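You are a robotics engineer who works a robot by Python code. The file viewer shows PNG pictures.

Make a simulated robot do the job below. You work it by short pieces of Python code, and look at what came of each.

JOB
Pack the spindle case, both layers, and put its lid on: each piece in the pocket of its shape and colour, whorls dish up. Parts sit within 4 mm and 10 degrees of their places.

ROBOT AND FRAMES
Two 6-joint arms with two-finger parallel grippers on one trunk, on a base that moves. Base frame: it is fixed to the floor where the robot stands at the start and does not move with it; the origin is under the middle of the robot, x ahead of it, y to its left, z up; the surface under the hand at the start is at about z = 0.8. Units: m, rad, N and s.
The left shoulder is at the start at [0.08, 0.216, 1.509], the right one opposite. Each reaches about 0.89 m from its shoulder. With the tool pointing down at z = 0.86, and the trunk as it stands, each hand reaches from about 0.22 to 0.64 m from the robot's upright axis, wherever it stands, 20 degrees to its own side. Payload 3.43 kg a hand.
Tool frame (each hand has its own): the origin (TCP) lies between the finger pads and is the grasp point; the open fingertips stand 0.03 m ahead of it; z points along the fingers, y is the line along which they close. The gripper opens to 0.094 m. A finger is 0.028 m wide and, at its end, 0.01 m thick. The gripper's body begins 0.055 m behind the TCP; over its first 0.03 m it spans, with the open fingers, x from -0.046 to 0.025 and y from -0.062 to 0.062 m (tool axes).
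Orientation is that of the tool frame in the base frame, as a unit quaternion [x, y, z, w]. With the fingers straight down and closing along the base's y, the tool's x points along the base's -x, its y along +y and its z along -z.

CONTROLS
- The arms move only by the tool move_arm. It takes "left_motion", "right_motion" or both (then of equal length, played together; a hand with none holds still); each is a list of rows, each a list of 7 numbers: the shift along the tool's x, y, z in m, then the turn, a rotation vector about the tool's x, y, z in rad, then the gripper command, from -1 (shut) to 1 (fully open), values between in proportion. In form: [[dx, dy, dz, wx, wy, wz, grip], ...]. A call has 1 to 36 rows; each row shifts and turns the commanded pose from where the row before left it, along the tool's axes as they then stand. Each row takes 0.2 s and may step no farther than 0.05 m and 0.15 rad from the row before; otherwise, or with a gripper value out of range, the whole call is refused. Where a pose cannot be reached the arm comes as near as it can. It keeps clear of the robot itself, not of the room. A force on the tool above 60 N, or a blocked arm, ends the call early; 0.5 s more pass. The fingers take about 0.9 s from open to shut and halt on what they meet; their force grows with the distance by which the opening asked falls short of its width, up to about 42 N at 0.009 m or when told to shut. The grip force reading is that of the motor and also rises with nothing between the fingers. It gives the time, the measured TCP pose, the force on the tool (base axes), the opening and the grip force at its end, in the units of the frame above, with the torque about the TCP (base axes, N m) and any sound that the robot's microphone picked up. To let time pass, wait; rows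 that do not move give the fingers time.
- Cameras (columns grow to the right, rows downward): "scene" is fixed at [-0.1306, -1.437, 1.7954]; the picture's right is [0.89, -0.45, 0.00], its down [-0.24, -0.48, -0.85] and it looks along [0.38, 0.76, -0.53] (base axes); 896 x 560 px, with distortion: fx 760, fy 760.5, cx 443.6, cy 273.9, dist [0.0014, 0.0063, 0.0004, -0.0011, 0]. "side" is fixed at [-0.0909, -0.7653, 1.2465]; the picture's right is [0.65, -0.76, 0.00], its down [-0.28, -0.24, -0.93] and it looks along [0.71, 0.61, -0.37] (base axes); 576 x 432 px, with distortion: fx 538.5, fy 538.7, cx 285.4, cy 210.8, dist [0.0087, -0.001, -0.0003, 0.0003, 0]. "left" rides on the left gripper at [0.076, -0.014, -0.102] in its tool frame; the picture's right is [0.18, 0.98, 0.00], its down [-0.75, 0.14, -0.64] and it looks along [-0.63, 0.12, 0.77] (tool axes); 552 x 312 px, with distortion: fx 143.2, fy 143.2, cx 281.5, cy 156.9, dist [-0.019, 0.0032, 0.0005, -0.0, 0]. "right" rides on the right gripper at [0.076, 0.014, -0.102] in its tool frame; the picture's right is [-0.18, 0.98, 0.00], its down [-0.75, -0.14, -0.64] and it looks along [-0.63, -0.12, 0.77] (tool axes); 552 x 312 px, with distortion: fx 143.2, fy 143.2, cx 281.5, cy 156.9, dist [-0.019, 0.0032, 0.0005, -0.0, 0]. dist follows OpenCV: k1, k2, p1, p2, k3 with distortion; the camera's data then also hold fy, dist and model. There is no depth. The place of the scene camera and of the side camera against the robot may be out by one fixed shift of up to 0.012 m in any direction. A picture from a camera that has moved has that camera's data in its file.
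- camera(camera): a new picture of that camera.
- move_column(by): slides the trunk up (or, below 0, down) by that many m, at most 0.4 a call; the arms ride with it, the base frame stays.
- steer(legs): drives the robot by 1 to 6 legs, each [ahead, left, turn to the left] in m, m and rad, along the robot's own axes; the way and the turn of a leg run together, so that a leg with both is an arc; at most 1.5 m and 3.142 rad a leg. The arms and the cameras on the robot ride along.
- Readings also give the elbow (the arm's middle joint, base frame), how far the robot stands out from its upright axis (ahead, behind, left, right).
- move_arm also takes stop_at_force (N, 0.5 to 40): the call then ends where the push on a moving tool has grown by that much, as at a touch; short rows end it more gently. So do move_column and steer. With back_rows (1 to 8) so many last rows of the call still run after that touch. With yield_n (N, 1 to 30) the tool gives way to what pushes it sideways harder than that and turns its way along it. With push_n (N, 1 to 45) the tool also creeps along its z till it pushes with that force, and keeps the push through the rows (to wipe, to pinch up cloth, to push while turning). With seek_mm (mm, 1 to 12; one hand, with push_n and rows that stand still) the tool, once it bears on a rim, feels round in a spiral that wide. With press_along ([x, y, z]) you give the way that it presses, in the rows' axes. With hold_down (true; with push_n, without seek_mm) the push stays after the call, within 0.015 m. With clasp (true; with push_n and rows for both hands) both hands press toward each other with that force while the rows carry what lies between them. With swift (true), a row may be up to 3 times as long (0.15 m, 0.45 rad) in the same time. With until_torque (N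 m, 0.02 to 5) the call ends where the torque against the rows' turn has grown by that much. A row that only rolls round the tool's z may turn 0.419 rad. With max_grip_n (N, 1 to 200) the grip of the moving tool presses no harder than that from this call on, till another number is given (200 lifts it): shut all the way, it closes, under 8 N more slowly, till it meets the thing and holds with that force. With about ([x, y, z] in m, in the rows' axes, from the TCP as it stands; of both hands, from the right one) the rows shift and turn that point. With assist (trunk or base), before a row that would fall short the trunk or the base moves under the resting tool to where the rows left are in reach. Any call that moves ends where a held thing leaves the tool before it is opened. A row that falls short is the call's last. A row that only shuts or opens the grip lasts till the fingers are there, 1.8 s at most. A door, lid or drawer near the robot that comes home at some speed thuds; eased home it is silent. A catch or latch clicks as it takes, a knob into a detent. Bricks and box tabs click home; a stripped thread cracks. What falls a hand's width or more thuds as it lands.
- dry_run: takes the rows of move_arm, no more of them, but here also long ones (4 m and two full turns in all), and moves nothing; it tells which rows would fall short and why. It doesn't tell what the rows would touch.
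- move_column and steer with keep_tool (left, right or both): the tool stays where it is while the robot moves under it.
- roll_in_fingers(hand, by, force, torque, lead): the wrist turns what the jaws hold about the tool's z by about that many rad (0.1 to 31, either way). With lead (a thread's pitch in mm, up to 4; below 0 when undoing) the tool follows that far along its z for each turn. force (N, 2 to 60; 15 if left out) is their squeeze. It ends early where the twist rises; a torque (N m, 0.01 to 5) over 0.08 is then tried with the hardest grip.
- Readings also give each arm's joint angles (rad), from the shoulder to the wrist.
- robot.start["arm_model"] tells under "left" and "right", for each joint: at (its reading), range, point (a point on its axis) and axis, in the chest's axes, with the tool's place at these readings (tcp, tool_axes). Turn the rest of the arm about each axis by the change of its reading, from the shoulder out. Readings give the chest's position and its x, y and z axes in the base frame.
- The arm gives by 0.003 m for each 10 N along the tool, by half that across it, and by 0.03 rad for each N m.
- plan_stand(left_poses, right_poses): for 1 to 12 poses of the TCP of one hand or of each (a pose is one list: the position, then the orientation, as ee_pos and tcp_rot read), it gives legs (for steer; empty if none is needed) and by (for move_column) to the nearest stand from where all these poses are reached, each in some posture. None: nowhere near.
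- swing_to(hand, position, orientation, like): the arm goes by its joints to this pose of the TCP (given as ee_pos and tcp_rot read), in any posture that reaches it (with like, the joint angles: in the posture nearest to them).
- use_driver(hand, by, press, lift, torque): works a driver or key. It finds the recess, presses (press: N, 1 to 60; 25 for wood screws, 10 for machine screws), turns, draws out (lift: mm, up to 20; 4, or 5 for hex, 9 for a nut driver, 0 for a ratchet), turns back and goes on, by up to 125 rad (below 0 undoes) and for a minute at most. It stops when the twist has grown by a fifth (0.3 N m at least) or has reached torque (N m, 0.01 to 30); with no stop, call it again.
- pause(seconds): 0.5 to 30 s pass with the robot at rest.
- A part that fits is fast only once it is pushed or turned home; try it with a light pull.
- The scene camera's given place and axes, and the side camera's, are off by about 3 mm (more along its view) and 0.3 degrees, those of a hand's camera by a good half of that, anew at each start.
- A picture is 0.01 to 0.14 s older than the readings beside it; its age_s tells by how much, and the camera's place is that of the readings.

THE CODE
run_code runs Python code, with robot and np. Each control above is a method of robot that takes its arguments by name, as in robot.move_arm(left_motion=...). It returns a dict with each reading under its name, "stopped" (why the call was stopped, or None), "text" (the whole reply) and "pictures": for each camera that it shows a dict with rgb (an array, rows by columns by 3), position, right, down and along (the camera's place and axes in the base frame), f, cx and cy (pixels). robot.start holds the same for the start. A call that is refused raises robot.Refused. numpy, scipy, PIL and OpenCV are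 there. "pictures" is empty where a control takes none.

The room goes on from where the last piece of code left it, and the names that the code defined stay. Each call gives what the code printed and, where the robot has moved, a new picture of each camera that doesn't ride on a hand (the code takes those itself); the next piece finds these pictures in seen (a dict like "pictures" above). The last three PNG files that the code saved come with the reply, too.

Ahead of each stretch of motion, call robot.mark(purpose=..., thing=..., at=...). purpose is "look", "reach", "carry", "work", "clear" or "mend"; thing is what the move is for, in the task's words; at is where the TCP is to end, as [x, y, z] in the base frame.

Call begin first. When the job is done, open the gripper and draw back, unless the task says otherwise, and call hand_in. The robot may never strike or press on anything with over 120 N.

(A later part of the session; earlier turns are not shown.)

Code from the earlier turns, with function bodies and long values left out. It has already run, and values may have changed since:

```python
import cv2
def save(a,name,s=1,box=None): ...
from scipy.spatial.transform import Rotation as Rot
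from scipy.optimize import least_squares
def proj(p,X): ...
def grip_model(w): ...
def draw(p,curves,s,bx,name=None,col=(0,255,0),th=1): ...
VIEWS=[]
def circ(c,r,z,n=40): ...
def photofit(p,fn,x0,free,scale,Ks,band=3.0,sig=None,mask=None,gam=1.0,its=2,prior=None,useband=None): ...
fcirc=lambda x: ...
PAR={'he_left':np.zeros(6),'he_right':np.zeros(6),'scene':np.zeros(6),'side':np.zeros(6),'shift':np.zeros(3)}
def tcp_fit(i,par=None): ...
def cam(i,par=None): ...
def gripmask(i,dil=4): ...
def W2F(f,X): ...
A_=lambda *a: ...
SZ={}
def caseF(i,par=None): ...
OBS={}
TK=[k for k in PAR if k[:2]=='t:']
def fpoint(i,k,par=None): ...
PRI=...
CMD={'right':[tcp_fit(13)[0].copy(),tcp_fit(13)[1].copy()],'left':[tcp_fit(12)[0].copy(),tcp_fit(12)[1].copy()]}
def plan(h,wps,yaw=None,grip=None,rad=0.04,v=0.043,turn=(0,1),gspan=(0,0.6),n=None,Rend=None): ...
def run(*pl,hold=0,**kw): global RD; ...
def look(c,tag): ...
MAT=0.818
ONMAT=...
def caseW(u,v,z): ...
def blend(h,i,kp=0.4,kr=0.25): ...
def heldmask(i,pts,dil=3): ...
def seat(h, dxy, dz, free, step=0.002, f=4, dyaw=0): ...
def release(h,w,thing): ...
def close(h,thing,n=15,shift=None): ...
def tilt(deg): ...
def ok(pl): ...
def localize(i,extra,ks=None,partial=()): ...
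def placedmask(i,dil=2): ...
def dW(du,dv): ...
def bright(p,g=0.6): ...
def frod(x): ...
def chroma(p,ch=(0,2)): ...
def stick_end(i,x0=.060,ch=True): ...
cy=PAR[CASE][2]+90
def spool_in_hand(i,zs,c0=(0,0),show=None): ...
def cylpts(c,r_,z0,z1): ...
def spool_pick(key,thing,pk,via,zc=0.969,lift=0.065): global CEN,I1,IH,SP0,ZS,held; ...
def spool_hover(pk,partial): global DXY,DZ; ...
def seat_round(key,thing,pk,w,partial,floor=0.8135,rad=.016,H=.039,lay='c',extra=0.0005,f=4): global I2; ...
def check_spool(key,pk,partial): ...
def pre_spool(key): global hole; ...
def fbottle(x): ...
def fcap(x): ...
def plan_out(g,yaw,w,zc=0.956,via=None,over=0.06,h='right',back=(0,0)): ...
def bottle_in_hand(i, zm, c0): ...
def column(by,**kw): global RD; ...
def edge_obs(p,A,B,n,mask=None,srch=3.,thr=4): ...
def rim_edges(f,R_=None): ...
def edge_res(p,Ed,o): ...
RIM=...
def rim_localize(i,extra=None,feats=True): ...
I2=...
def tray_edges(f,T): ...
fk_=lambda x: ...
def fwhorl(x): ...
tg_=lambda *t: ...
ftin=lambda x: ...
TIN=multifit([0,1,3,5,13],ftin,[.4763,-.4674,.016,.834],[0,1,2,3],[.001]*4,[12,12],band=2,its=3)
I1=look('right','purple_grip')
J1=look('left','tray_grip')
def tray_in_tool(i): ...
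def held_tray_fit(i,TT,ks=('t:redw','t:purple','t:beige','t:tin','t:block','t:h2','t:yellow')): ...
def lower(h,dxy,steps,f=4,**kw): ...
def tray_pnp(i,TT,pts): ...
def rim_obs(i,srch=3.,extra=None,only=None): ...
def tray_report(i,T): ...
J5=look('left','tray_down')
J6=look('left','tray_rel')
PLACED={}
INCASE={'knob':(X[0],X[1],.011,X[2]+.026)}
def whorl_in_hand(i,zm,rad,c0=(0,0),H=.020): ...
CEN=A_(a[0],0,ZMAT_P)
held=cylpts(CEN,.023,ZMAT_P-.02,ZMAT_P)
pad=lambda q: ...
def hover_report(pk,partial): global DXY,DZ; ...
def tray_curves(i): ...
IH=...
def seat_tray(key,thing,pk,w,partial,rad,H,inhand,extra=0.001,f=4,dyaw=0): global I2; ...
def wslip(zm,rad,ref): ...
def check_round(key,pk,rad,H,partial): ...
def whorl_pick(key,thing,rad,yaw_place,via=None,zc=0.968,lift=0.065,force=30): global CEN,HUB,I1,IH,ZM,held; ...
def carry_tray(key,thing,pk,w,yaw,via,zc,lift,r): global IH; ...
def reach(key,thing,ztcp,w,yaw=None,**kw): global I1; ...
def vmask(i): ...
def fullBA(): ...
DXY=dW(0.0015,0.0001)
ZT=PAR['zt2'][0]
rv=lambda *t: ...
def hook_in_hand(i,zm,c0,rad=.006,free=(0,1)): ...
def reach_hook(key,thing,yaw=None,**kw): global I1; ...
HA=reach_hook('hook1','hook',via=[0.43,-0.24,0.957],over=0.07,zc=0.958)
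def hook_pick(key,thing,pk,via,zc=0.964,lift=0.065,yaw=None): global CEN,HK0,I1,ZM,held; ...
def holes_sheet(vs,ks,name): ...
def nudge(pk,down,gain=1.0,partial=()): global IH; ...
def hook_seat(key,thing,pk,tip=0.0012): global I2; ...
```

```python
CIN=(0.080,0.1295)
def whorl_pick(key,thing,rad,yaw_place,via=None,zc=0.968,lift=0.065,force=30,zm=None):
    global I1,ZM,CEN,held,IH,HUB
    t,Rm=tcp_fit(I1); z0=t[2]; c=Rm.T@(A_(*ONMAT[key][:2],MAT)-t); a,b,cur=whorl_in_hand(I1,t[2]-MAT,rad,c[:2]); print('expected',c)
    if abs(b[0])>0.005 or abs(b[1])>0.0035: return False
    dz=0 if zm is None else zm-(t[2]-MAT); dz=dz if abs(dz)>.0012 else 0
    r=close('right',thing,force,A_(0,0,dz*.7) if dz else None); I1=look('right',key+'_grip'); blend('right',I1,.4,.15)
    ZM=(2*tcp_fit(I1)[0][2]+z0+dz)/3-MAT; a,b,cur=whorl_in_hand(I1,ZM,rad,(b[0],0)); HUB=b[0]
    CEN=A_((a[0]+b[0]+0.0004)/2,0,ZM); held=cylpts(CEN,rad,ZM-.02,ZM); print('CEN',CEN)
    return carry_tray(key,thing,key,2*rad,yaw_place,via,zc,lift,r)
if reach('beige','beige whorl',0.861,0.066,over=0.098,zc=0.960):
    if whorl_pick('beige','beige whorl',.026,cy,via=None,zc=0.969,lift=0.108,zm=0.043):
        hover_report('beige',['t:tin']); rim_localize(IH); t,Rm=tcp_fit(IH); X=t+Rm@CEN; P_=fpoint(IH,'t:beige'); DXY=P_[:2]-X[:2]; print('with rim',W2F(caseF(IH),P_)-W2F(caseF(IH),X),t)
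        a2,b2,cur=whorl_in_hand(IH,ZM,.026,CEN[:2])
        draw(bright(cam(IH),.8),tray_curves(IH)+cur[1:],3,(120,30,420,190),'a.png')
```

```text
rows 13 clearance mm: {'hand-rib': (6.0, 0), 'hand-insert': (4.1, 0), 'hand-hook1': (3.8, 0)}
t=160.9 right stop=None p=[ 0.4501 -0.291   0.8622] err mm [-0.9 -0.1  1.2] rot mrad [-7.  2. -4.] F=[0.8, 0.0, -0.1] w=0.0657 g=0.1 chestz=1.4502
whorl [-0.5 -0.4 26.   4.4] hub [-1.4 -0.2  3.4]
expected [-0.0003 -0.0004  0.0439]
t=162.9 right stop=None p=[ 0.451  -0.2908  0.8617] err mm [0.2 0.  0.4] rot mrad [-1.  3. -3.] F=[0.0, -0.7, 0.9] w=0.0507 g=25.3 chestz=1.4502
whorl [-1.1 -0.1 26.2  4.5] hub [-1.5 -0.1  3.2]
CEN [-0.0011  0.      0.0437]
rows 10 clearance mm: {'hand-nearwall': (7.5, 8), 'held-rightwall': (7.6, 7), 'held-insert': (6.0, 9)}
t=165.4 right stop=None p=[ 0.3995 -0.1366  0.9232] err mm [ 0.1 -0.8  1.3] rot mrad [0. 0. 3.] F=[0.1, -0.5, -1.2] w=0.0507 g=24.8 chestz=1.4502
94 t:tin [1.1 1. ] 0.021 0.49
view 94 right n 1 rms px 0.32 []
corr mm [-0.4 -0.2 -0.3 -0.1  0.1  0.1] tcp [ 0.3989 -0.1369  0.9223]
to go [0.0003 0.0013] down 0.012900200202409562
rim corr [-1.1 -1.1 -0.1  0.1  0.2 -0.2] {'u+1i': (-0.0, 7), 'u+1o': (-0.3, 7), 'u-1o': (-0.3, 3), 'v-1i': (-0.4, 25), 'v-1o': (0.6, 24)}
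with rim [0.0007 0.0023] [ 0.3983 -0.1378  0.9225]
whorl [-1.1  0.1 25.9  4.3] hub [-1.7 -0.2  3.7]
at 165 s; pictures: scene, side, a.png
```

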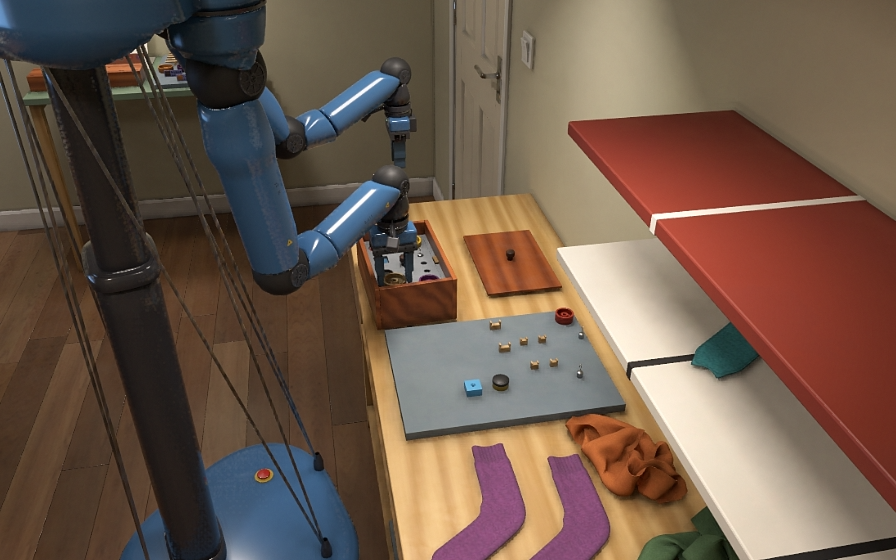

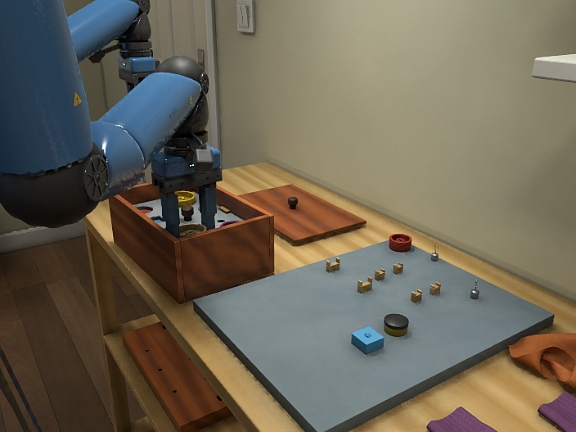

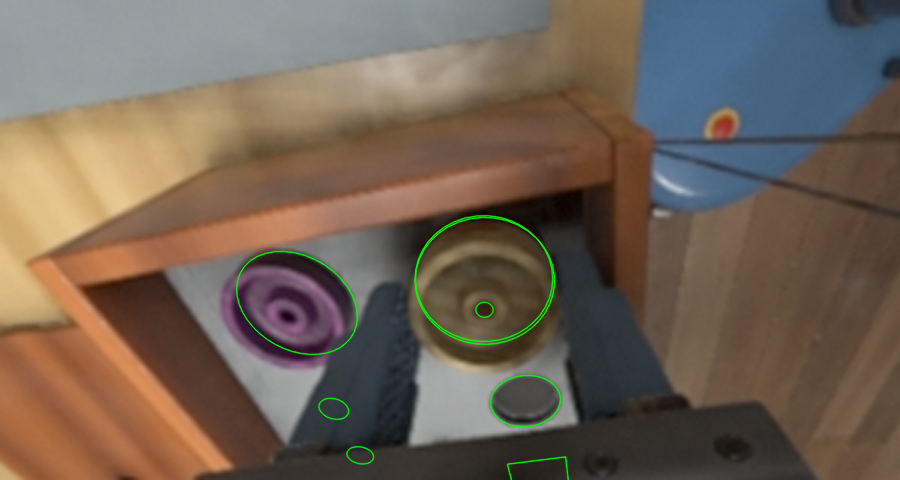

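```python
def tight(i,pts): return heldmask(i,pts,0)
for i in (77,78,IH):
    keep=PAR['v%d'%i].copy(); PAR['v%d'%i]=np.zeros(6); sav={k:OBS.pop(k) for k in list(OBS) if k[0]==i}
    rim_localize(i); p=cam(i)
    for k in ('t:tin','t:beige','t:h3'):
        if i==IH and k!='t:tin': continue
        X=fpoint(i,k); o=photofit(p,fcirc,[*X,SZ[k],.0065],[0,1],[.001]*5,[3,1,3],mask=gripmask(i,1),band=2.2)
        if o and o['frac']>.5:
            print(i,k,((W2F(caseF(i),o['x'])-W2F(caseF(i),X))*1000).round(1),round(o['frac'],2),round(o['rms'],3)); sav[(i,k)]=(proj(p,o['x'][:3])[0],0.25,o)
    OBS.update(sav); PAR['v%d'%i]=keep
rim_localize(IH); t,Rm=tcp_fit(IH); X=t+Rm@CEN; print(W2F(caseF(IH),P_)-W2F(caseF(IH),X))
```

```text
rim corr [-0.4 -0.9  0.5  0.1  0.3 -0.3] {'u-1i': (-0.5, 8), 'u-1o': (0.1, 10), 'v-1i': (-0.3, 24), 'v-1o': (1.0, 22)}
77 t:beige [-1.2 -0.4] 0.96 0.032
77 t:h3 [-0.6 -0.8] 1.0 0.025
rim corr [-0.3 -0.8  0.2  0.1  0.2 -0.3] {'u-1i': (-0.5, 9), 'u-1o': (0.2, 10), 'v-1i': (-0.4, 24), 'v-1o': (0.9, 22)}
78 t:beige [-1.1 -0.5] 0.96 0.029
78 t:h3 [-0.2 -0.5] 0.82 0.025
rim corr [-1.1 -1.1 -0.1  0.   0.2 -0.2] {'u+1i': (-0.0, 7), 'u+1o': (-0.3, 7), 'u-1o': (-0.4, 3), 'v-1i': (-0.4, 25), 'v-1o': (0.6, 24)}
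94 t:tin [ 0. -0.] 0.76 0.025
rim corr [-1.1 -1.1 -0.1  0.   0.2 -0.2] {'u+1i': (-0.0, 7), 'u+1o': (-0.3, 7), 'u-1o': (-0.3, 3), 'v-1i': (-0.5, 25), 'v-1o': (0.6, 24)}
[0.0007 0.0023]
at 165 s; pictures: none, as the robot has not moved
```

```python
DXY=dW(0.0004,0.0018); r=seat('right',DXY,0.0117,0.004,f=4)
I2=look('right','beige_seat'); rim_localize(I2); t,Rm=tcp_fit(I2); X=t+Rm@CEN; Pw=fpoint(I2,'t:beige'); print('bottom under tray top',ZT-X[2],'off',W2F(caseF(I2),X)-W2F(caseF(I2),Pw))
slip=whorl_in_hand(I2,ZM,.026,CEN[:2])[1][0]-b2[0]; print(slip)
if r['stopped']: CMD['right'][0]=t.copy()
else: blend('right',I2,.3,.2)
if ZT-X[2]>0.003 and abs(slip)<.001:
    release('right',0.0548,'beige whorl'); PLACED['beige']=cylpts(W2F(caseF(I2),Pw),.026,ZT,ZT+.0135); INCASE['beige']=(Pw[0],Pw[1],.026,ZT+.0135)
    i=look('right','beige_rel'); rim_localize(i); whorl_in_hand(i,tcp_fit(i)[0][2]-ZT+.0065,.026,CEN[:2]); draw(bright(cam(i),.7),[circ(Pw,.026,ZT+.0135),circ(fpoint(i,'t:purple'),.023,ZT+.0135)],4,(170,70,360,180),'a.png')
```

```text
t=166.8 right stop=stopped in row 4 (right hand): the force on the tool changed by as much as was asked; the commanded pose now lies on the row's line, as far along as the tool got p=[ 0.4003 -0.1345  0.9176] err mm [ 0.1 -0.1  7.2] rot mrad [-2.  0.  2.] F=[0.8, -1.0, 0.3] w=0.0507 g=24.7 chestz=1.4502
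rim corr [-1.9 -1.   0.1  0.   0.1 -0.3] {'u+1i': (0.2, 7), 'u+1o': (-0.2, 7), 'u-1o': (-0.5, 3), 'v-1i': (-0.5, 25), 'v-1o': (0.6, 24)}
bottom under tray top -0.002205369416723446 off [-0.0014 -0.0003]
whorl [-1.1  0.1 26.2  4.4] hub [-1.9 -0.3  3.7]
-0.00012566686027550337
at 167 s; pictures: scene, side
```

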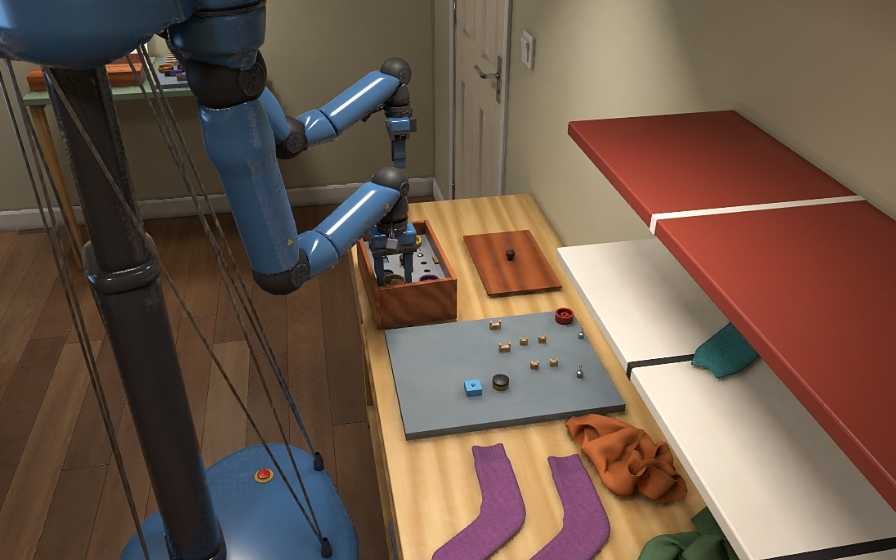

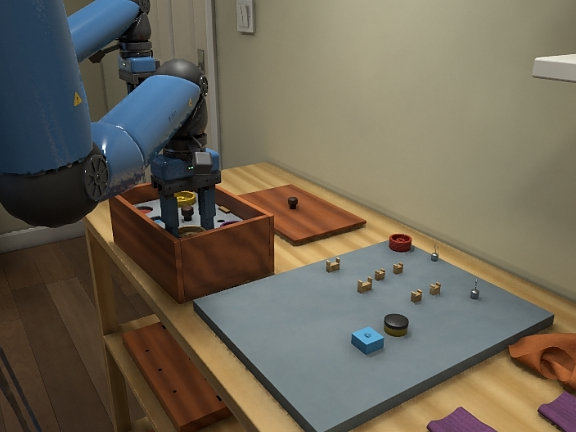

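```python
isd=look('side','beige_stop'); t,Rm=tcp_fit(I2); print(t,W2F(caseF(I2),t)-RIM[:2],RD['right_torque'])
G=[t+q@Rm.T for q in grip_model(.0507)]
a=draw(bright(cam(isd),.6),[],7,(150,170,230,250)); b=draw(bright(cam(isd),.6),G[:48]+[np.linspace(a_,b_,40) for a_,b_ in rim_edges(caseF(I2)).values()],7,(150,170,230,250))
c=draw(bright(cam(I2),.6),[circ(Pw,.027,ZT)],5,(235,78,355,190))
save(np.hstack([a,b,c]),'a.png')
```

```text
[ 0.398  -0.1356  0.9181] [-0.0391 -0.0914] [0.02, 0.03, 0.01]
at 167 s; pictures: a.png
```

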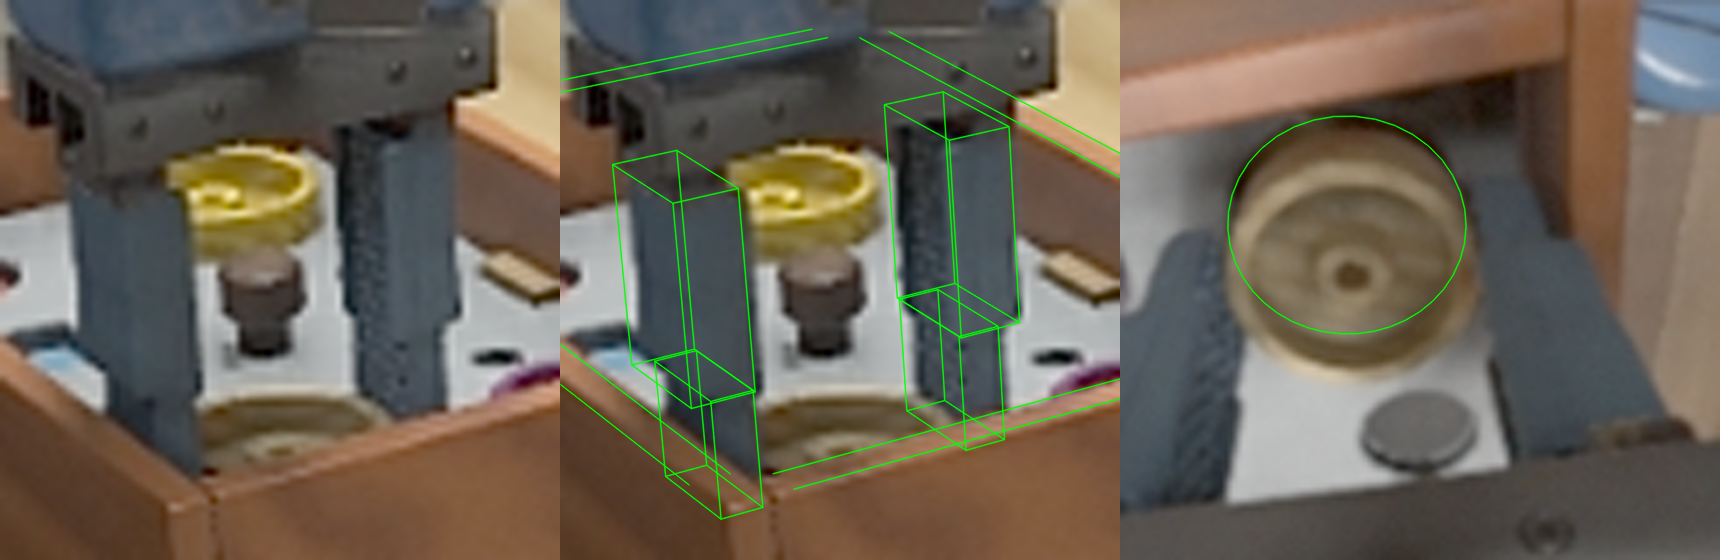

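```python
isc=look('scene','beige_stop'); jl=look('left','beige_stop')
def shift_of(a,b,bx):
    A1=cv2.cvtColor(a,cv2.COLOR_RGB2GRAY).astype(np.float32); B1=cv2.cvtColor(b,cv2.COLOR_RGB2GRAY).astype(np.float32)
    m=np.zeros(A1.shape,np.uint8); m[bx[1]:bx[3],bx[0]:bx[2]]=255
    _,Wm=cv2.findTransformECC(A1,B1,np.eye(2,3,dtype=np.float32),cv2.MOTION_TRANSLATION,(3,100,1e-6),m,3); return Wm[:,2].round(2)
sv=[i for i,v in enumerate(VIEWS) if v['cam']=='side']; print([(i,VIEWS[i]['tag']) for i in sv[-4:]])
for j in sv[-3:-1]:
    print(j,[shift_of(VIEWS[j]['rgb'],VIEWS[isd]['rgb'],bx) for bx in((160,270,195,308),(260,250,282,282),(104,195,125,250),(340,325,420,375))])
print('px per mm along u, v',[(proj(cam(isd),caseW(-.09+du,-.14+dv,.81))-proj(cam(isd),caseW(-.09,-.14,.81))).round(2) for du,dv in((.001,0),(0,.001))])
sc=[i for i,v in enumerate(VIEWS) if v['cam']=='scene']; print([shift_of(VIEWS[sc[-2]]['rgb'],VIEWS[isc]['rgb'],bx) for bx in((368,305,390,332),(445,290,465,325))])
```

```text
[(20, 'gauge_grip'), (64, 'lower_done'), (85, 'hooks'), (96, 'beige_stop')]
64 [array([ 0.29, -0.45], dtype=float32), array([ 0.61, -0.48], dtype=float32), array([-0.15, -2.8 ], dtype=float32), array([ 0.05, -0.02], dtype=float32)]
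85 [array([-0.24,  0.03], dtype=float32), array([ 0.03, -0.02], dtype=float32), array([0.11, 0.3 ], dtype=float32), array([ 0.01, -0.02], dtype=float32)]
px per mm along u, v [array([[ 0.6 , -0.21]]), array([[-0.29, -0.28]])]
[array([ 0.69, -0.73], dtype=float32), array([ 0.58, -0.83], dtype=float32)]
at 167 s; pictures: none, as the robot has not moved
```

```python
PRI['v%d'%J6]=(np.zeros(6),A_(*[.0005]*3,*[.001]*3))
p=cam(I2); X=fpoint(I2,'t:tin'); o=photofit(p,fcirc,[*X,SZ['t:tin'],.0065],[0,1],[.001]*5,[3,1,3],mask=gripmask(I2,1),band=2.2); OBS[(I2,'t:tin')]=(proj(p,o['x'][:3])[0],0.25,o)
SD=fullBA(); ZT=PAR['zt2'][0]; print(PAR['tray1'],ZT,SD['tray1'])
PAR['case3']=PAR['case2'].copy(); CASE='case3'
for v in VIEWS[J5:]: v['case']='case3'
RV=[J6,77,78,79,82,83,84,88,89,90,91,IH,I2]
def fit_case(RV,name):
    for srch in(5,2.5):
        RO={i:rim_obs(i,srch) for i in RV}; CS={i:cam(i) for i in RV}
        so=least_squares(lambda d:np.concatenate([edge_res(CS[i],rim_edges(np.r_[PAR[name]+d*A_(.001,.001,.2),0]),RO[i]) for i in RV if RO[i]]+[d*.1]),np.zeros(3),loss='soft_l1',f_scale=.7)
        PAR[name]=PAR[name]+so.x*A_(.001,.001,.2)
    print(name,PAR[name]); return RO,CS
RO,CS=fit_case(RV,'case3'); print(PAR['case2'])
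for i in (J6,77,82,88,IH,I2):
    e=edge_res(CS[i],rim_edges(caseF(i)),RO[i]); ks=np.array([o[0] for o in RO[i]]); print(i,{str(k):(round(float(np.median(e[ks==k])),1),int((ks==k).sum())) for k in sorted(set(ks)) if (ks==k).sum()>3})
for k in TK: print(k,W2F(caseF(J6),fpoint(J6,k))-RIM[:2],end='; ')
print()
for i in (IH,I2):
    rim_localize(i); t,Rm=tcp_fit(i); X=t+Rm@CEN; Pw=fpoint(i,'t:beige'); print(i,'to go',W2F(caseF(i),Pw)-W2F(caseF(i),X),X[2]-ZT)
```

```text
[  0.454   -0.0582 -12.4635] 0.8723050457182138 [0.0002 0.0003 0.2196]
case3 [  0.4568  -0.0534 -12.754 ]
[  0.4554  -0.0541 -12.8034]
76 {'u-1i': (-0.0, 8), 'u-1o': (0.1, 13), 'v+1i': (-1.5, 17), 'v+1o': (-1.1, 18), 'v-1i': (0.8, 23), 'v-1o': (0.9, 22)}
77 {'u-1i': (-0.6, 8), 'u-1o': (-0.1, 10), 'v-1i': (-0.4, 24), 'v-1o': (1.0, 22)}
82 {'u+1i': (-0.0, 8), 'u+1o': (-0.0, 9), 'u-1i': (0.3, 11), 'u-1o': (0.0, 11)}
88 {'u+1i': (0.2, 8), 'u+1o': (0.2, 10), 'u-1i': (-0.6, 12), 'u-1o': (-0.3, 14)}
94 {'u+1i': (0.8, 7), 'u+1o': (0.6, 7), 'v-1i': (-0.7, 23), 'v-1o': (0.4, 24)}
95 {'u+1i': (1.0, 7), 'u+1o': (0.6, 7), 'v-1i': (-0.8, 24), 'v-1o': (0.5, 24)}
t:yellow [0.0311 0.0893]; t:redw [-0.0463  0.0941]; t:purple [ 0.0371 -0.0954]; t:beige [-0.0389 -0.091 ]; t:tin [-0.0469 -0.0263]; t:h1 [0.0459 0.0309]; t:h2 [ 0.0461 -0.0041]; t:h3 [ 0.0459 -0.0388]; t:block [-0.0471  0.0338]; 
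rim corr [-0.2 -0.4 -0.  -0.3 -0.   0.2] {'u+1i': (0.3, 7), 'u+1o': (0.1, 7), 'v-1i': (-0.6, 24), 'v-1o': (0.4, 24)}
94 to go [0.0001 0.0017] 0.006601905688976228
rim corr [-0.8 -0.4  0.1 -0.3 -0.   0.1] {'u+1i': (0.4, 7), 'u+1o': (0.0, 7), 'v-1i': (-0.7, 24), 'v-1o': (0.5, 24)}
95 to go [ 0.0006 -0.0004] 0.002176804202299154
at 167 s; pictures: none, as the robot has not moved
```

```python
CMD['right'][0]=tcp_fit(I2)[0].copy(); p0,Rm=CMD['right']; d=A_(*dW(.0007,-.0003),0)
Ps=[p0,p0+d+[0,0,-.0008],p0+d+[0,0,-.002],p0+d+[0,0,-.0033],p0+d+[0,0,-.0045]]
q=dict(h='right',rows=[[*map(float,Rm.T@(Ps[j+1]-Ps[j])),0.,0.,0.,-1.] for j in range(4)],p=Ps[-1],R=Rm,g=-1.)
r=run(q,hold=3,stop_at_force=12); print(r['right_torque'],[l for l in r['text'].split('\n') if 'mean' in l])
I3=look('right','beige_seat2')
def tinobs(i):
    p=cam(i); X=fpoint(i,'t:tin'); o=photofit(p,fcirc,[*X,SZ['t:tin'],.0065],[0,1],[.001]*5,[3,1,3],mask=gripmask(i,1),band=2.2)
    if o and o['frac']>.5: OBS[(i,'t:tin')]=(proj(p,o['x'][:3])[0],0.25,o)
tinobs(I3); rim_localize(I3); t,Rm=tcp_fit(I3); X=t+Rm@CEN; print('to go',W2F(caseF(I3),Pw)-W2F(caseF(I3),X),X[2]-ZT); whorl_in_hand(I3,ZM,.026,CEN[:2]);
```

```text
t=168.3 right stop=None p=[ 0.4004 -0.1359  0.9145] err mm [ 0.7 -0.5  0.8] rot mrad [-2.  0.  2.] F=[-1.6, -1.7, 2.5] w=0.0507 g=25.2 chestz=1.4506
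[-0.04, 0.0, -0.03] ['left_mean force: [-0.23, 0.32, 0.07]', 'right_mean force: [-2.13, -3.15, 4.41]']
rim corr [ 0.1 -0.1  0.3 -0.4 -0.2  0.3] {'u+1i': (0.7, 6), 'u+1o': (0.3, 5), 'u-1o': (0.1, 3), 'v-1i': (-0.8, 24), 'v-1o': (0.5, 24)}
to go [-0.0001  0.0003] -0.0013439276342910311
whorl [ 0.6  0.2 25.6  4.2] hub [-2.  -0.   3.7]
at 168 s; pictures: scene, side
```

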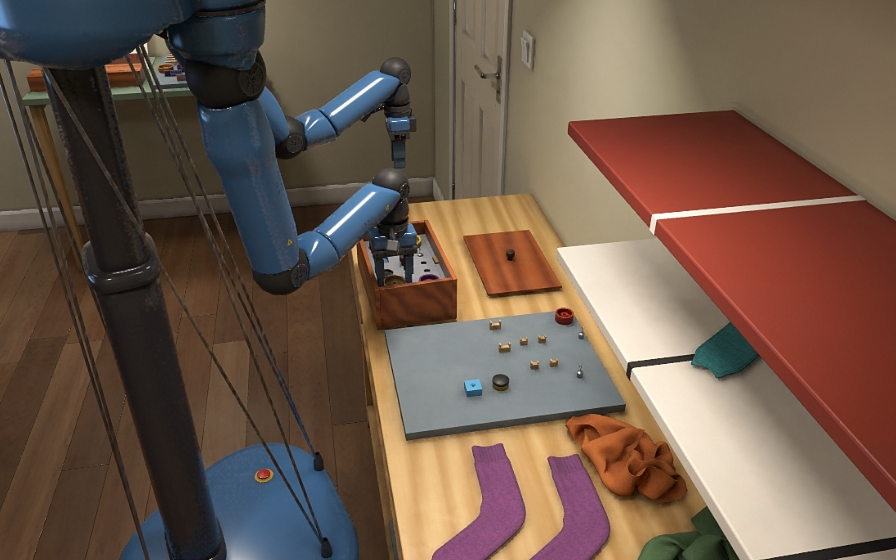

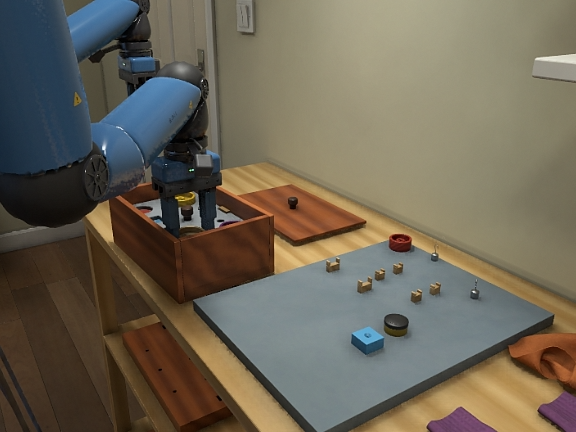

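```python
p0,Rm=CMD['right']; d=A_(*dW(-.0005,-.0012),0)
Ps=[p0,p0+d,p0+d+[0,0,-.0013],p0+d+[0,0,-.0026]]
q=dict(h='right',rows=[[*map(float,Rm.T@(Ps[j+1]-Ps[j])),0.,0.,0.,-1.] for j in range(3)],p=Ps[-1],R=Rm,g=-1.)
r=run(q,hold=3,stop_at_force=12); print(r['right_torque'],r['right_mean force'])
I3=look('right','beige_seat3'); tinobs(I3); rim_localize(I3); t,Rm=tcp_fit(I3); X=t+Rm@CEN; print('to go',W2F(caseF(I3),Pw)-W2F(caseF(I3),X),X[2]-ZT); slip=whorl_in_hand(I3,ZM,.026,CEN[:2])[1][0]-b2[0]
if ZT-X[2]>0.003 and abs(slip)<.001 and r['right_mean force'][2]<3:
    release('right',0.0548,'beige whorl'); PLACED['beige']=cylpts(W2F(caseF(I3),Pw),.026,ZT,ZT+.0135); INCASE['beige']=(Pw[0],Pw[1],.026,ZT+.0135)
    i=look('right','beige_rel'); blend('right',i,.3,.2); tinobs(i); rim_localize(i); whorl_in_hand(i,tcp_fit(i)[0][2]-ZT+.0065,.026,CEN[:2]); draw(bright(cam(i),.7),[circ(Pw,.026,ZT+.0135),circ(fpoint(i,'t:purple'),.023,ZT+.0135)],4,(170,70,360,180),'a.png')
```

```text
t=169.7 right stop=None p=[ 0.4    -0.1352  0.9122] err mm [1.1 1.2 1.1] rot mrad [-6. -5.  2.] F=[0.3, -2.9, 8.3] w=0.0507 g=25.0 chestz=1.4506
[-0.1, -0.02, -0.04] [0.33, -3.04, 8.28]
rim corr [-0.3  0.2  0.5 -0.   0.  -0.1] {'u+1i': (0.2, 6), 'u+1o': (-0.1, 5), 'u-1o': (-0.9, 3), 'v-1i': (-0.7, 24), 'v-1o': (0.5, 24)}
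to go [-0.0008  0.0005] -0.002280797178225491
whorl [ 0.6  0.2 25.9  4.3] hub [-2.3  0.2  3.7]
at 170 s; pictures: scene, side
```

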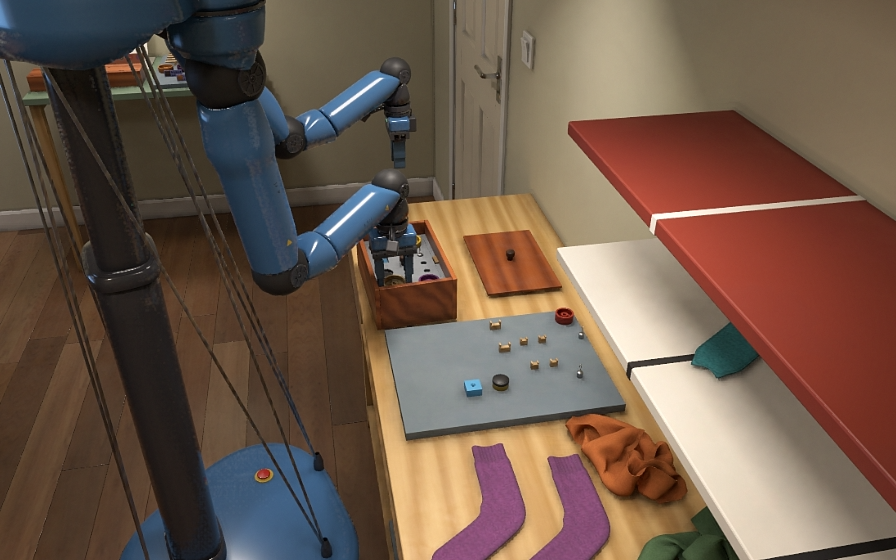

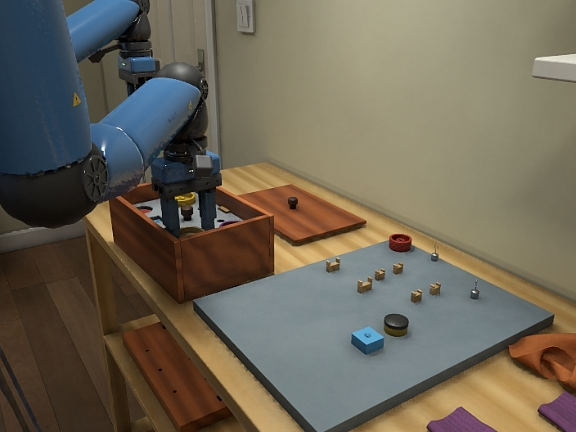

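```python
for i in (J6,J1,77,78):
    p=cam(i); s=''
    for k in ('t:beige','t:purple','t:tin','t:redw','t:yellow'):
        if i in(77,78) and k!='t:beige': continue
        X=fpoint(i,k); o=photofit(p,fcirc,[*X,SZ[k],.0065],[0,1,3,4],[.001]*5,[3,1,3],mask=gripmask(i,2),band=2.5)
        if o: s+=' %s d%s r%.1f dep%.1f'%(k[2:],((o['x'][:2]-X[:2])*1000).round(1),o['x'][3]*1000,o['x'][4]*1000)
    print(i,s)
t,Rm=tcp_fit(I3); isd=look('side','beige_jam')
ims=[draw(bright(cam(j),.6),[],5,(235,78,335,185)) for j in(IH,I2,I3)]
save(np.hstack(ims),'a.png')
save(np.hstack([draw(cam(J6),[circ(fpoint(J6,'t:beige'),.027,ZT)],6,(140,20,230,110)),draw(cam(77),[circ(fpoint(77,'t:beige'),.027,ZT)],6,(305,67,395,157))]),'b.png')
```

```text
76  beige d[-0.1 -0.2] r26.5 dep6.9 purple d[-0.3  0.1] r23.5 dep5.1 tin d[0.3 0.3] r17.0 dep14.9 redw d[ 0.1 -0.1] r20.7 dep6.0 yellow d[-0.3 -0. ] r29.4 dep5.8
70  beige d[ 0.2 -0. ] r26.6 dep7.5 purple d[-0.1  0.2] r23.7 dep6.1 tin d[-0.1 -0.1] r16.7 dep2.1 redw d[-0.  -0.3] r20.7 dep6.2 yellow d[-0.6 -0.2] r29.7 dep6.4
77  beige d[-0.1  0.1] r26.6 dep6.3
78  beige d[-0.3  0.2] r26.6 dep6.6
at 170 s; pictures: a.png, b.png
```

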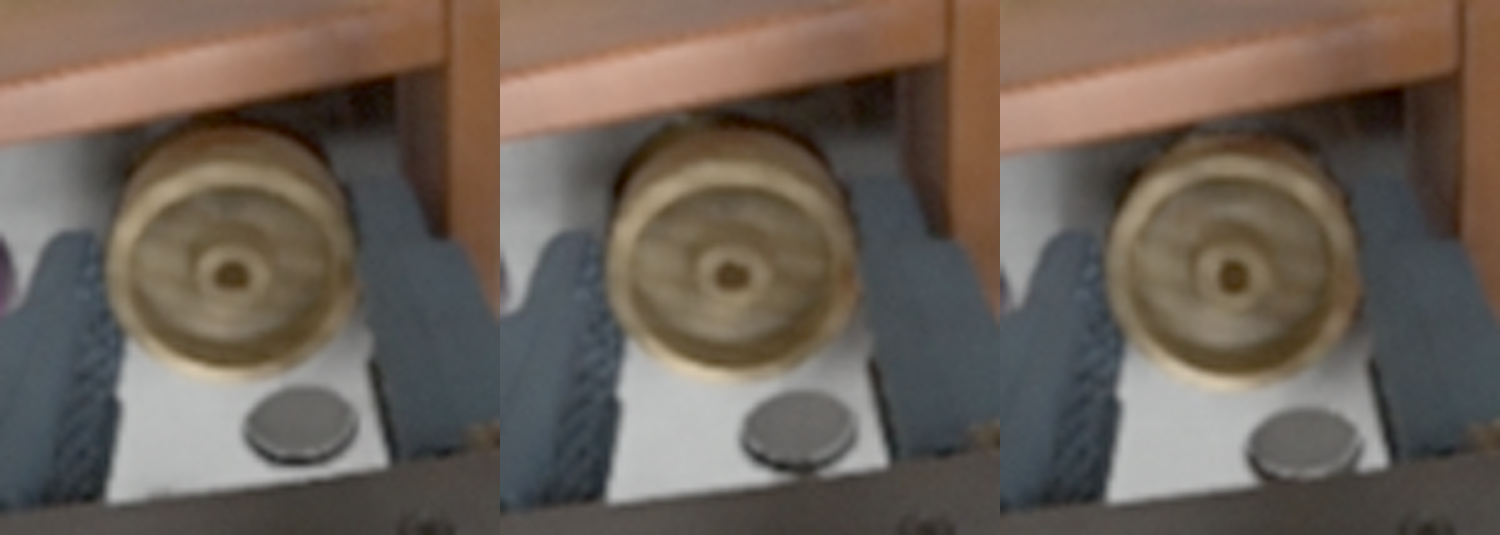

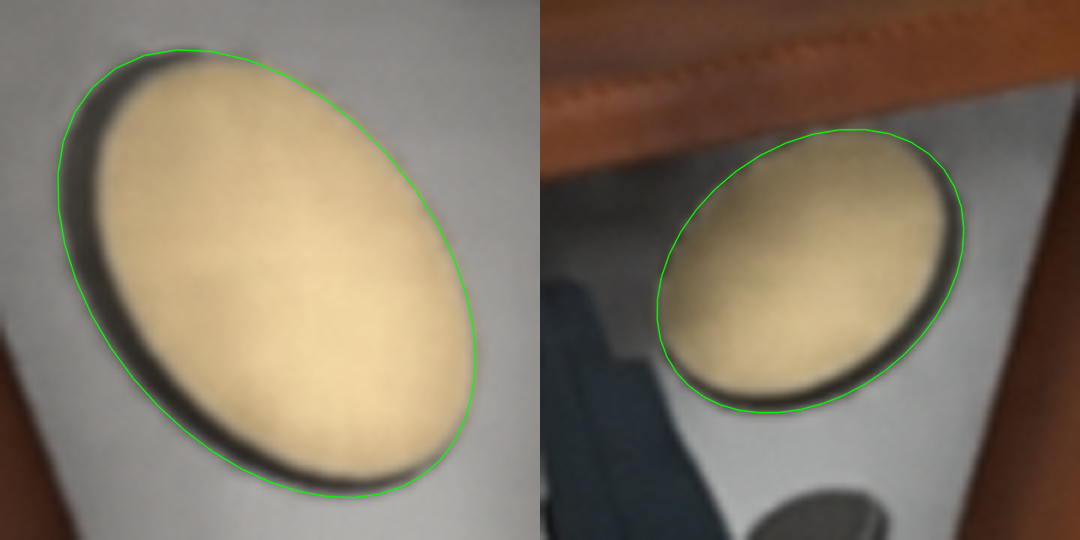

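```python
def whorl_tilt(i,zm,rad,x0,H=.020):
    t,Rm=tcp_fit(i); p=cam(i); piv=A_(x0,0,.027)
    def W(Q,x): return t+((Q-piv)@Rot.from_rotvec([0,x[2],0]).as_matrix().T+piv+A_(x[0],0,x[1]))@Rm.T
    fn=lambda x:[W(circ((x0,0),rad-.0003,zm-H),x),W(circ((x0,0),rad-.0045,zm-H),x),W(circ((x0,0),.003,zm-.0153),x)]
    o=photofit(p,fn,[0,0,0],[0,1,2],[.001,.0004,.02],[12,12,12,1],band=2,mask=gripmask(i,2),its=4); x=o['x']
    E_=[(W2F(caseF(i),q)-W2F(caseF(i),Pw),q[2]-ZT) for q in W(np.array([[x0+rad,0,zm],[x0-rad,0,zm]]),x)]
    print(i,'dx,dz mm',(x[:2]*1000).round(1),'tilt deg',np.degrees(x[2]).round(1),'bottom edges',E_)
for i in (IH,I2,I3-1,I3): whorl_tilt(i,ZM,.026,-.0013)
```

```text
94 dx,dz mm [0.1 0.1] tilt deg -0.2 bottom edges [(array([ 0.0001, -0.0275]), np.float64(0.006529243197073709)), (array([-0.0002,  0.0245]), np.float64(0.006566754168588873))]
95 dx,dz mm [ 0.2 -0.2] tilt deg -1.0 bottom edges [(array([-0.0004, -0.0253]), np.float64(0.0019945141911636988)), (array([-0.0008,  0.0267]), np.float64(0.0027078332960728257))]
99 dx,dz mm [ 0.3 -0.6] tilt deg -7.3 bottom edges [(array([ 0.0003, -0.024 ]), np.float64(-0.003822304369752838)), (array([-0.    ,  0.0276]), np.float64(0.002601512684876961))]
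100 dx,dz mm [ 0.3 -0.6] tilt deg -9.0 bottom edges [(array([ 0.0009, -0.0237]), np.float64(-0.005429709678170691)), (array([0.0006, 0.0277]), np.float64(0.002495534648510378))]
at 170 s; pictures: none, as the robot has not moved
```

```python
robot.mark(purpose='mend',thing='beige whorl',at=[.3995,-.137,.910])
p0,Rm=CMD['right']; d=A_(*dW(-.0002,-.0013),0)
Ps=[p0,p0+[0,0,.002],p0+d+[0,0,.002]]
q=dict(h='right',rows=[[*map(float,Rm.T@(Ps[j+1]-Ps[j])),0.,0.,0.,-1.] for j in range(2)],p=Ps[-1],R=Rm,g=-1.)
r=run(q,hold=2); print(r['right_torque'],r['right_mean force'])
I3=look('right','beige_mend'); tinobs(I3); rim_localize(I3); whorl_tilt(I3,ZM,.026,-.0013); print(tcp_fit(I3)[0])
```

```text
t=170.6 right stop=None p=[ 0.4    -0.1352  0.9123] err mm [ 1.5  2.5 -0.8] rot mrad [-4. -4.  2.] F=[1.3, -0.6, 3.3] w=0.0507 g=25.1 chestz=1.4508
[-0.03, -0.05, -0.05] [0.71, -0.62, 2.89]
rim corr [-0.3  0.1  0.6 -0.  -0.  -0.1] {'u+1i': (0.2, 6), 'u+1o': (-0.2, 5), 'u-1o': (-1.0, 3), 'v-1i': (-0.7, 24), 'v-1o': (0.5, 24)}
102 dx,dz mm [ 0.3 -0.6] tilt deg -8.9 bottom edges [(array([ 0.0008, -0.0237]), np.float64(-0.005292953634377984)), (array([0.0005, 0.0277]), np.float64(0.0026392235234306005))]
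[ 0.4    -0.1362  0.9138]
at 171 s; pictures: scene, side
```

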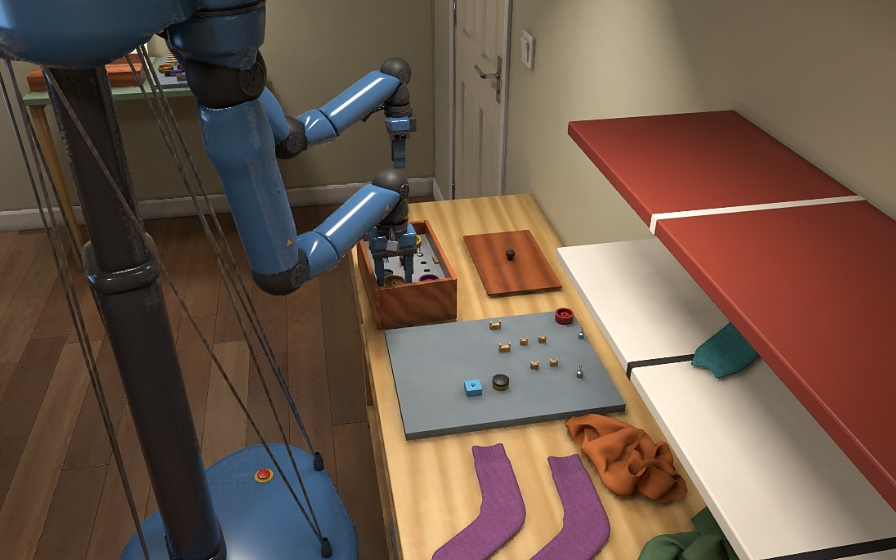

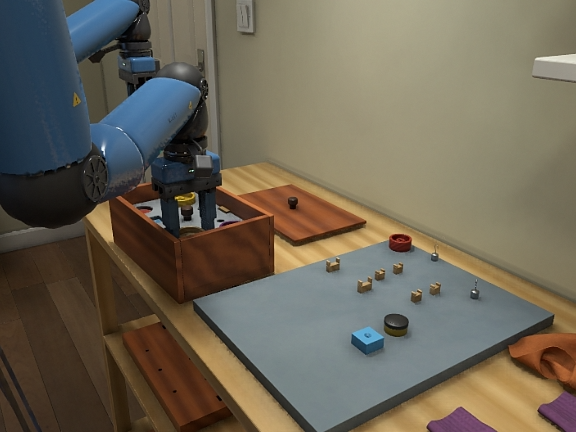

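```python
CMD['right'][0]=tcp_fit(I3)[0]+A_(-.0003,.0003,-.001)
p0,Rm=CMD['right']; d=A_(*dW(-.0003,-.0025),0)
Ps=[p0,p0+[0,0,.0016],p0+d+[0,0,.0016]]
q=dict(h='right',rows=[[*map(float,Rm.T@(Ps[j+1]-Ps[j])),0.,0.,0.,-1.] for j in range(2)],p=Ps[-1],R=Rm,g=-1.)
r=run(q,hold=2); print(r['right_torque'],r['right_mean force'])
I3=look('right','beige_mend2'); tinobs(I3); rim_localize(I3); whorl_tilt(I3,ZM,.026,-.0013); print(tcp_fit(I3)[0])
```

```text
t=171.6 right stop=None p=[ 0.3978 -0.1397  0.9151] err mm [-1.1 -1.5  0.7] rot mrad [-2.  0.  2.] F=[0.6, 1.7, -0.8] w=0.0507 g=25.0 chestz=1.4508
[0.06, -0.05, -0.01] [0.65, 0.47, 0.5]
rim corr [ 0.1  0.2  0.3 -0.  -0.  -0. ] {'u+1i': (0.2, 6), 'u+1o': (-0.2, 6), 'v-1i': (-0.4, 25), 'v-1o': (0.4, 24)}
103 dx,dz mm [ 0.3 -0.7] tilt deg -8.6 bottom edges [(array([-0.0004, -0.0272]), np.float64(-0.003822342125332834)), (array([-0.0007,  0.0242]), np.float64(0.0038426272199717504))]
[ 0.3982 -0.1392  0.9151]
at 172 s; pictures: scene, side
```

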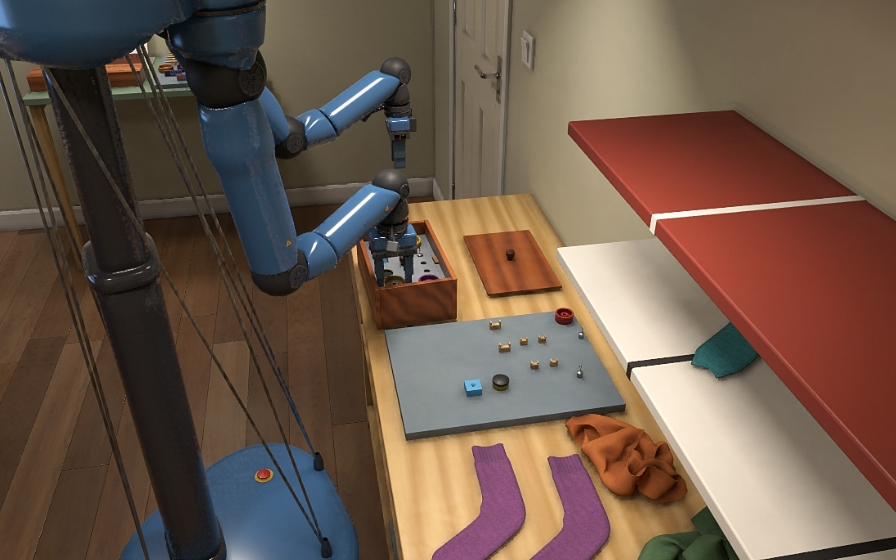

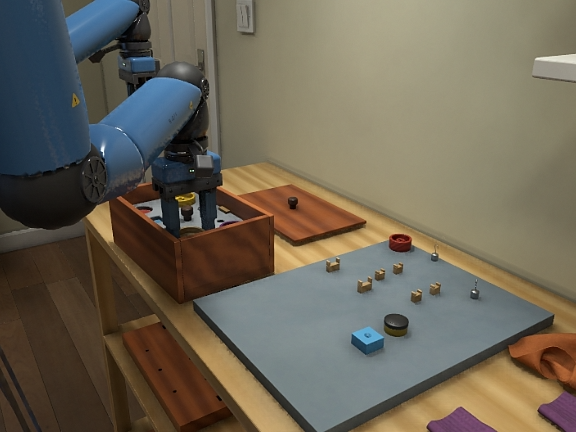

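```python
p0,Rm=CMD['right']; d=A_(*dW(.0004,.0017),0)
Ps=[p0,p0+d*.2+[0,0,-.0015],p0+d*.5+[0,0,-.003],p0+d*.8+[0,0,-.0042],p0+d+[0,0,-.005]]
q=dict(h='right',rows=[[*map(float,Rm.T@(Ps[j+1]-Ps[j])),0.,0.,0.,-1.] for j in range(4)],p=Ps[-1],R=Rm,g=-1.)
r=run(q,hold=2); print(r['right_torque'],r['right_mean force'])
I3=look('right','beige_mend3'); tinobs(I3); rim_localize(I3); whorl_tilt(I3,ZM,.026,-.0013); print(tcp_fit(I3)[0])
```

```text
t=172.8 right stop=None p=[ 0.3993 -0.1373  0.9116] err mm [-0.3 -0.6  2.2] rot mrad [-4. -1.  2.] F=[1.0, 1.1, 3.3] w=0.0507 g=25.2 chestz=1.4508
[-0.04, 0.01, -0.01] [0.71, 1.68, 3.11]
rim corr [-0.6 -0.  -0.3  0.1  0.3 -0.1] {'u+1i': (-0.1, 6), 'u+1o': (-0.5, 6), 'v-1i': (-0.5, 25), 'v-1o': (0.3, 24)}
104 dx,dz mm [ 0.2 -0.7] tilt deg -1.2 bottom edges [(array([-0.0001, -0.0281]), np.float64(-0.00484035271234895)), (array([-0.0004,  0.0239]), np.float64(-0.003928875274555099))]
[ 0.3987 -0.1379  0.9109]
at 173 s; pictures: scene, side
```

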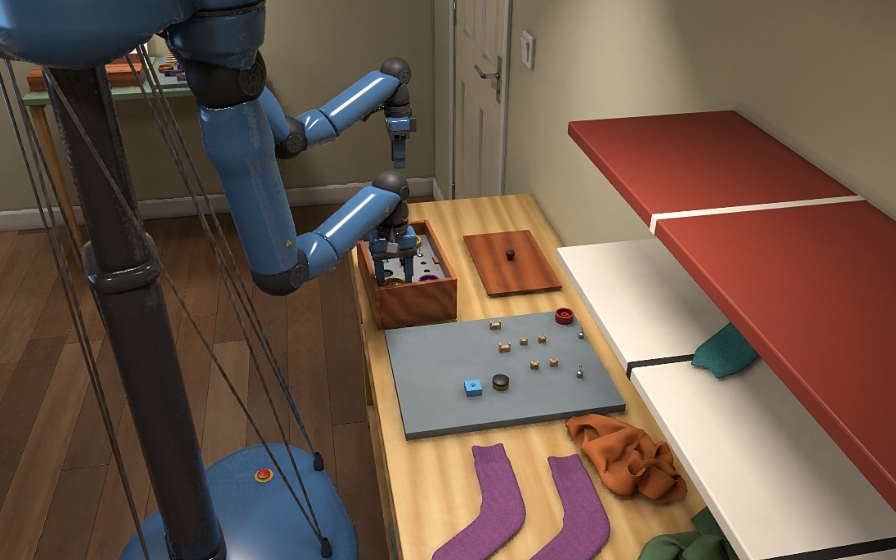

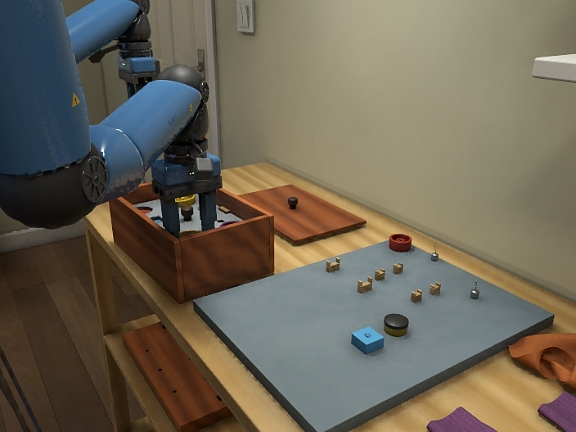

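```python
CMD['right'][0]=tcp_fit(I3)[0]+A_(-.0003,-.0007,-.001)
release('right',0.0548,'beige whorl'); PLACED['beige']=cylpts(W2F(caseF(I3),Pw),.026,ZT,ZT+.014); INCASE['beige']=(Pw[0],Pw[1],.026,ZT+.014)
i=look('right','beige_rel'); tinobs(i); rim_localize(i); whorl_tilt(i,tcp_fit(i)[0][2]-ZT+.006,.026,-.0013); print(RD['right_contact_force'])
a1=draw(bright(cam(i),.7),[circ(Pw,.026,ZT+.014),circ(fpoint(i,'t:purple'),.023,ZT+.014)],3,(170,70,360,190))
ty=PAR['tray1'][2]
def tin_in_hand(i,zm,c0):
    t,Rm=tcp_fit(i); p=cam(i); W=lambda Q:t+Q@Rm.T
    fn=lambda x:[W(np.vstack([circ(x,x[2]-.001,zm-.0163),circ(x,x[2],zm-.015),circ(x,x[2],zm-.010),circ(x,x[2]-.0005,zm)])),W(np.vstack([circ(x,x[2]-.001,zm-.0163),circ(x,x[2],zm-.015),circ(x,x[2],zm-.010)]))]
    o=photofit(p,fn,[*c0,.016],[0,1,2],[.001]*3,[12,3,12],band=2.2,mask=gripmask(i,2),its=3); a=o['x']; print('tin',(a*1000).round(1),round(o['rms'],3))
    return a,[W(circ(a,a[2],zm-.0155)),W(circ(a,a[2]-.0005,zm))]
if reach('tin','tin',0.857,0.046,yaw=ty,via=[0.44,-0.27,0.960],over=0.07,zc=0.962):
    t,Rm=tcp_fit(I1); c=Rm.T@(A_(*TIN[:2],MAT)-t); print('expected',c); TA,cur=tin_in_hand(I1,t[2]-MAT,c[:2])
    save(np.hstack([a1,draw(bright(cam(I1),.8),cur,3,(200,70,370,190))]),'a.png')
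```

```text
t=173.8 right stop=None p=[ 0.3982 -0.1372  0.9092] err mm [-0.2  1.4 -0.7] rot mrad [-1.  2.  1.] F=[1.6, -0.1, 3.6] w=0.0573 g=0.1 chestz=1.4508
rim corr [ 1.4 -0.8  0.6 -0.1 -0.4  0.2] {'u+1i': (0.5, 6), 'u+1o': (0.1, 6), 'v-1i': (-0.5, 25), 'v-1o': (0.4, 24)}
105 dx,dz mm [-1.4  0.9] tilt deg -1.7 bottom edges [(array([-0.0003, -0.0263]), np.float64(-0.007638648562220185)), (array([-0.0005,  0.0257]), np.float64(-0.006226815490343762))]
[1.6, -0.1, 3.6]
rows 25 clearance mm: {'hand-nearwall': (0.0, 0), 'hand-beige': (1.0, 0)}
t=179.1 right stop=None p=[ 0.4782 -0.4664  0.8577] err mm [1.9 1.  0.7] rot mrad [ 0.  0. -3.] F=[-0.6, -0.1, -0.3] w=0.0464 g=0.1 chestz=1.4508
expected [ 0.0017 -0.0012  0.0389]
tin [ 0.8 -0.9 16.4] 0.012
at 179 s; pictures: scene, side, a.png
```

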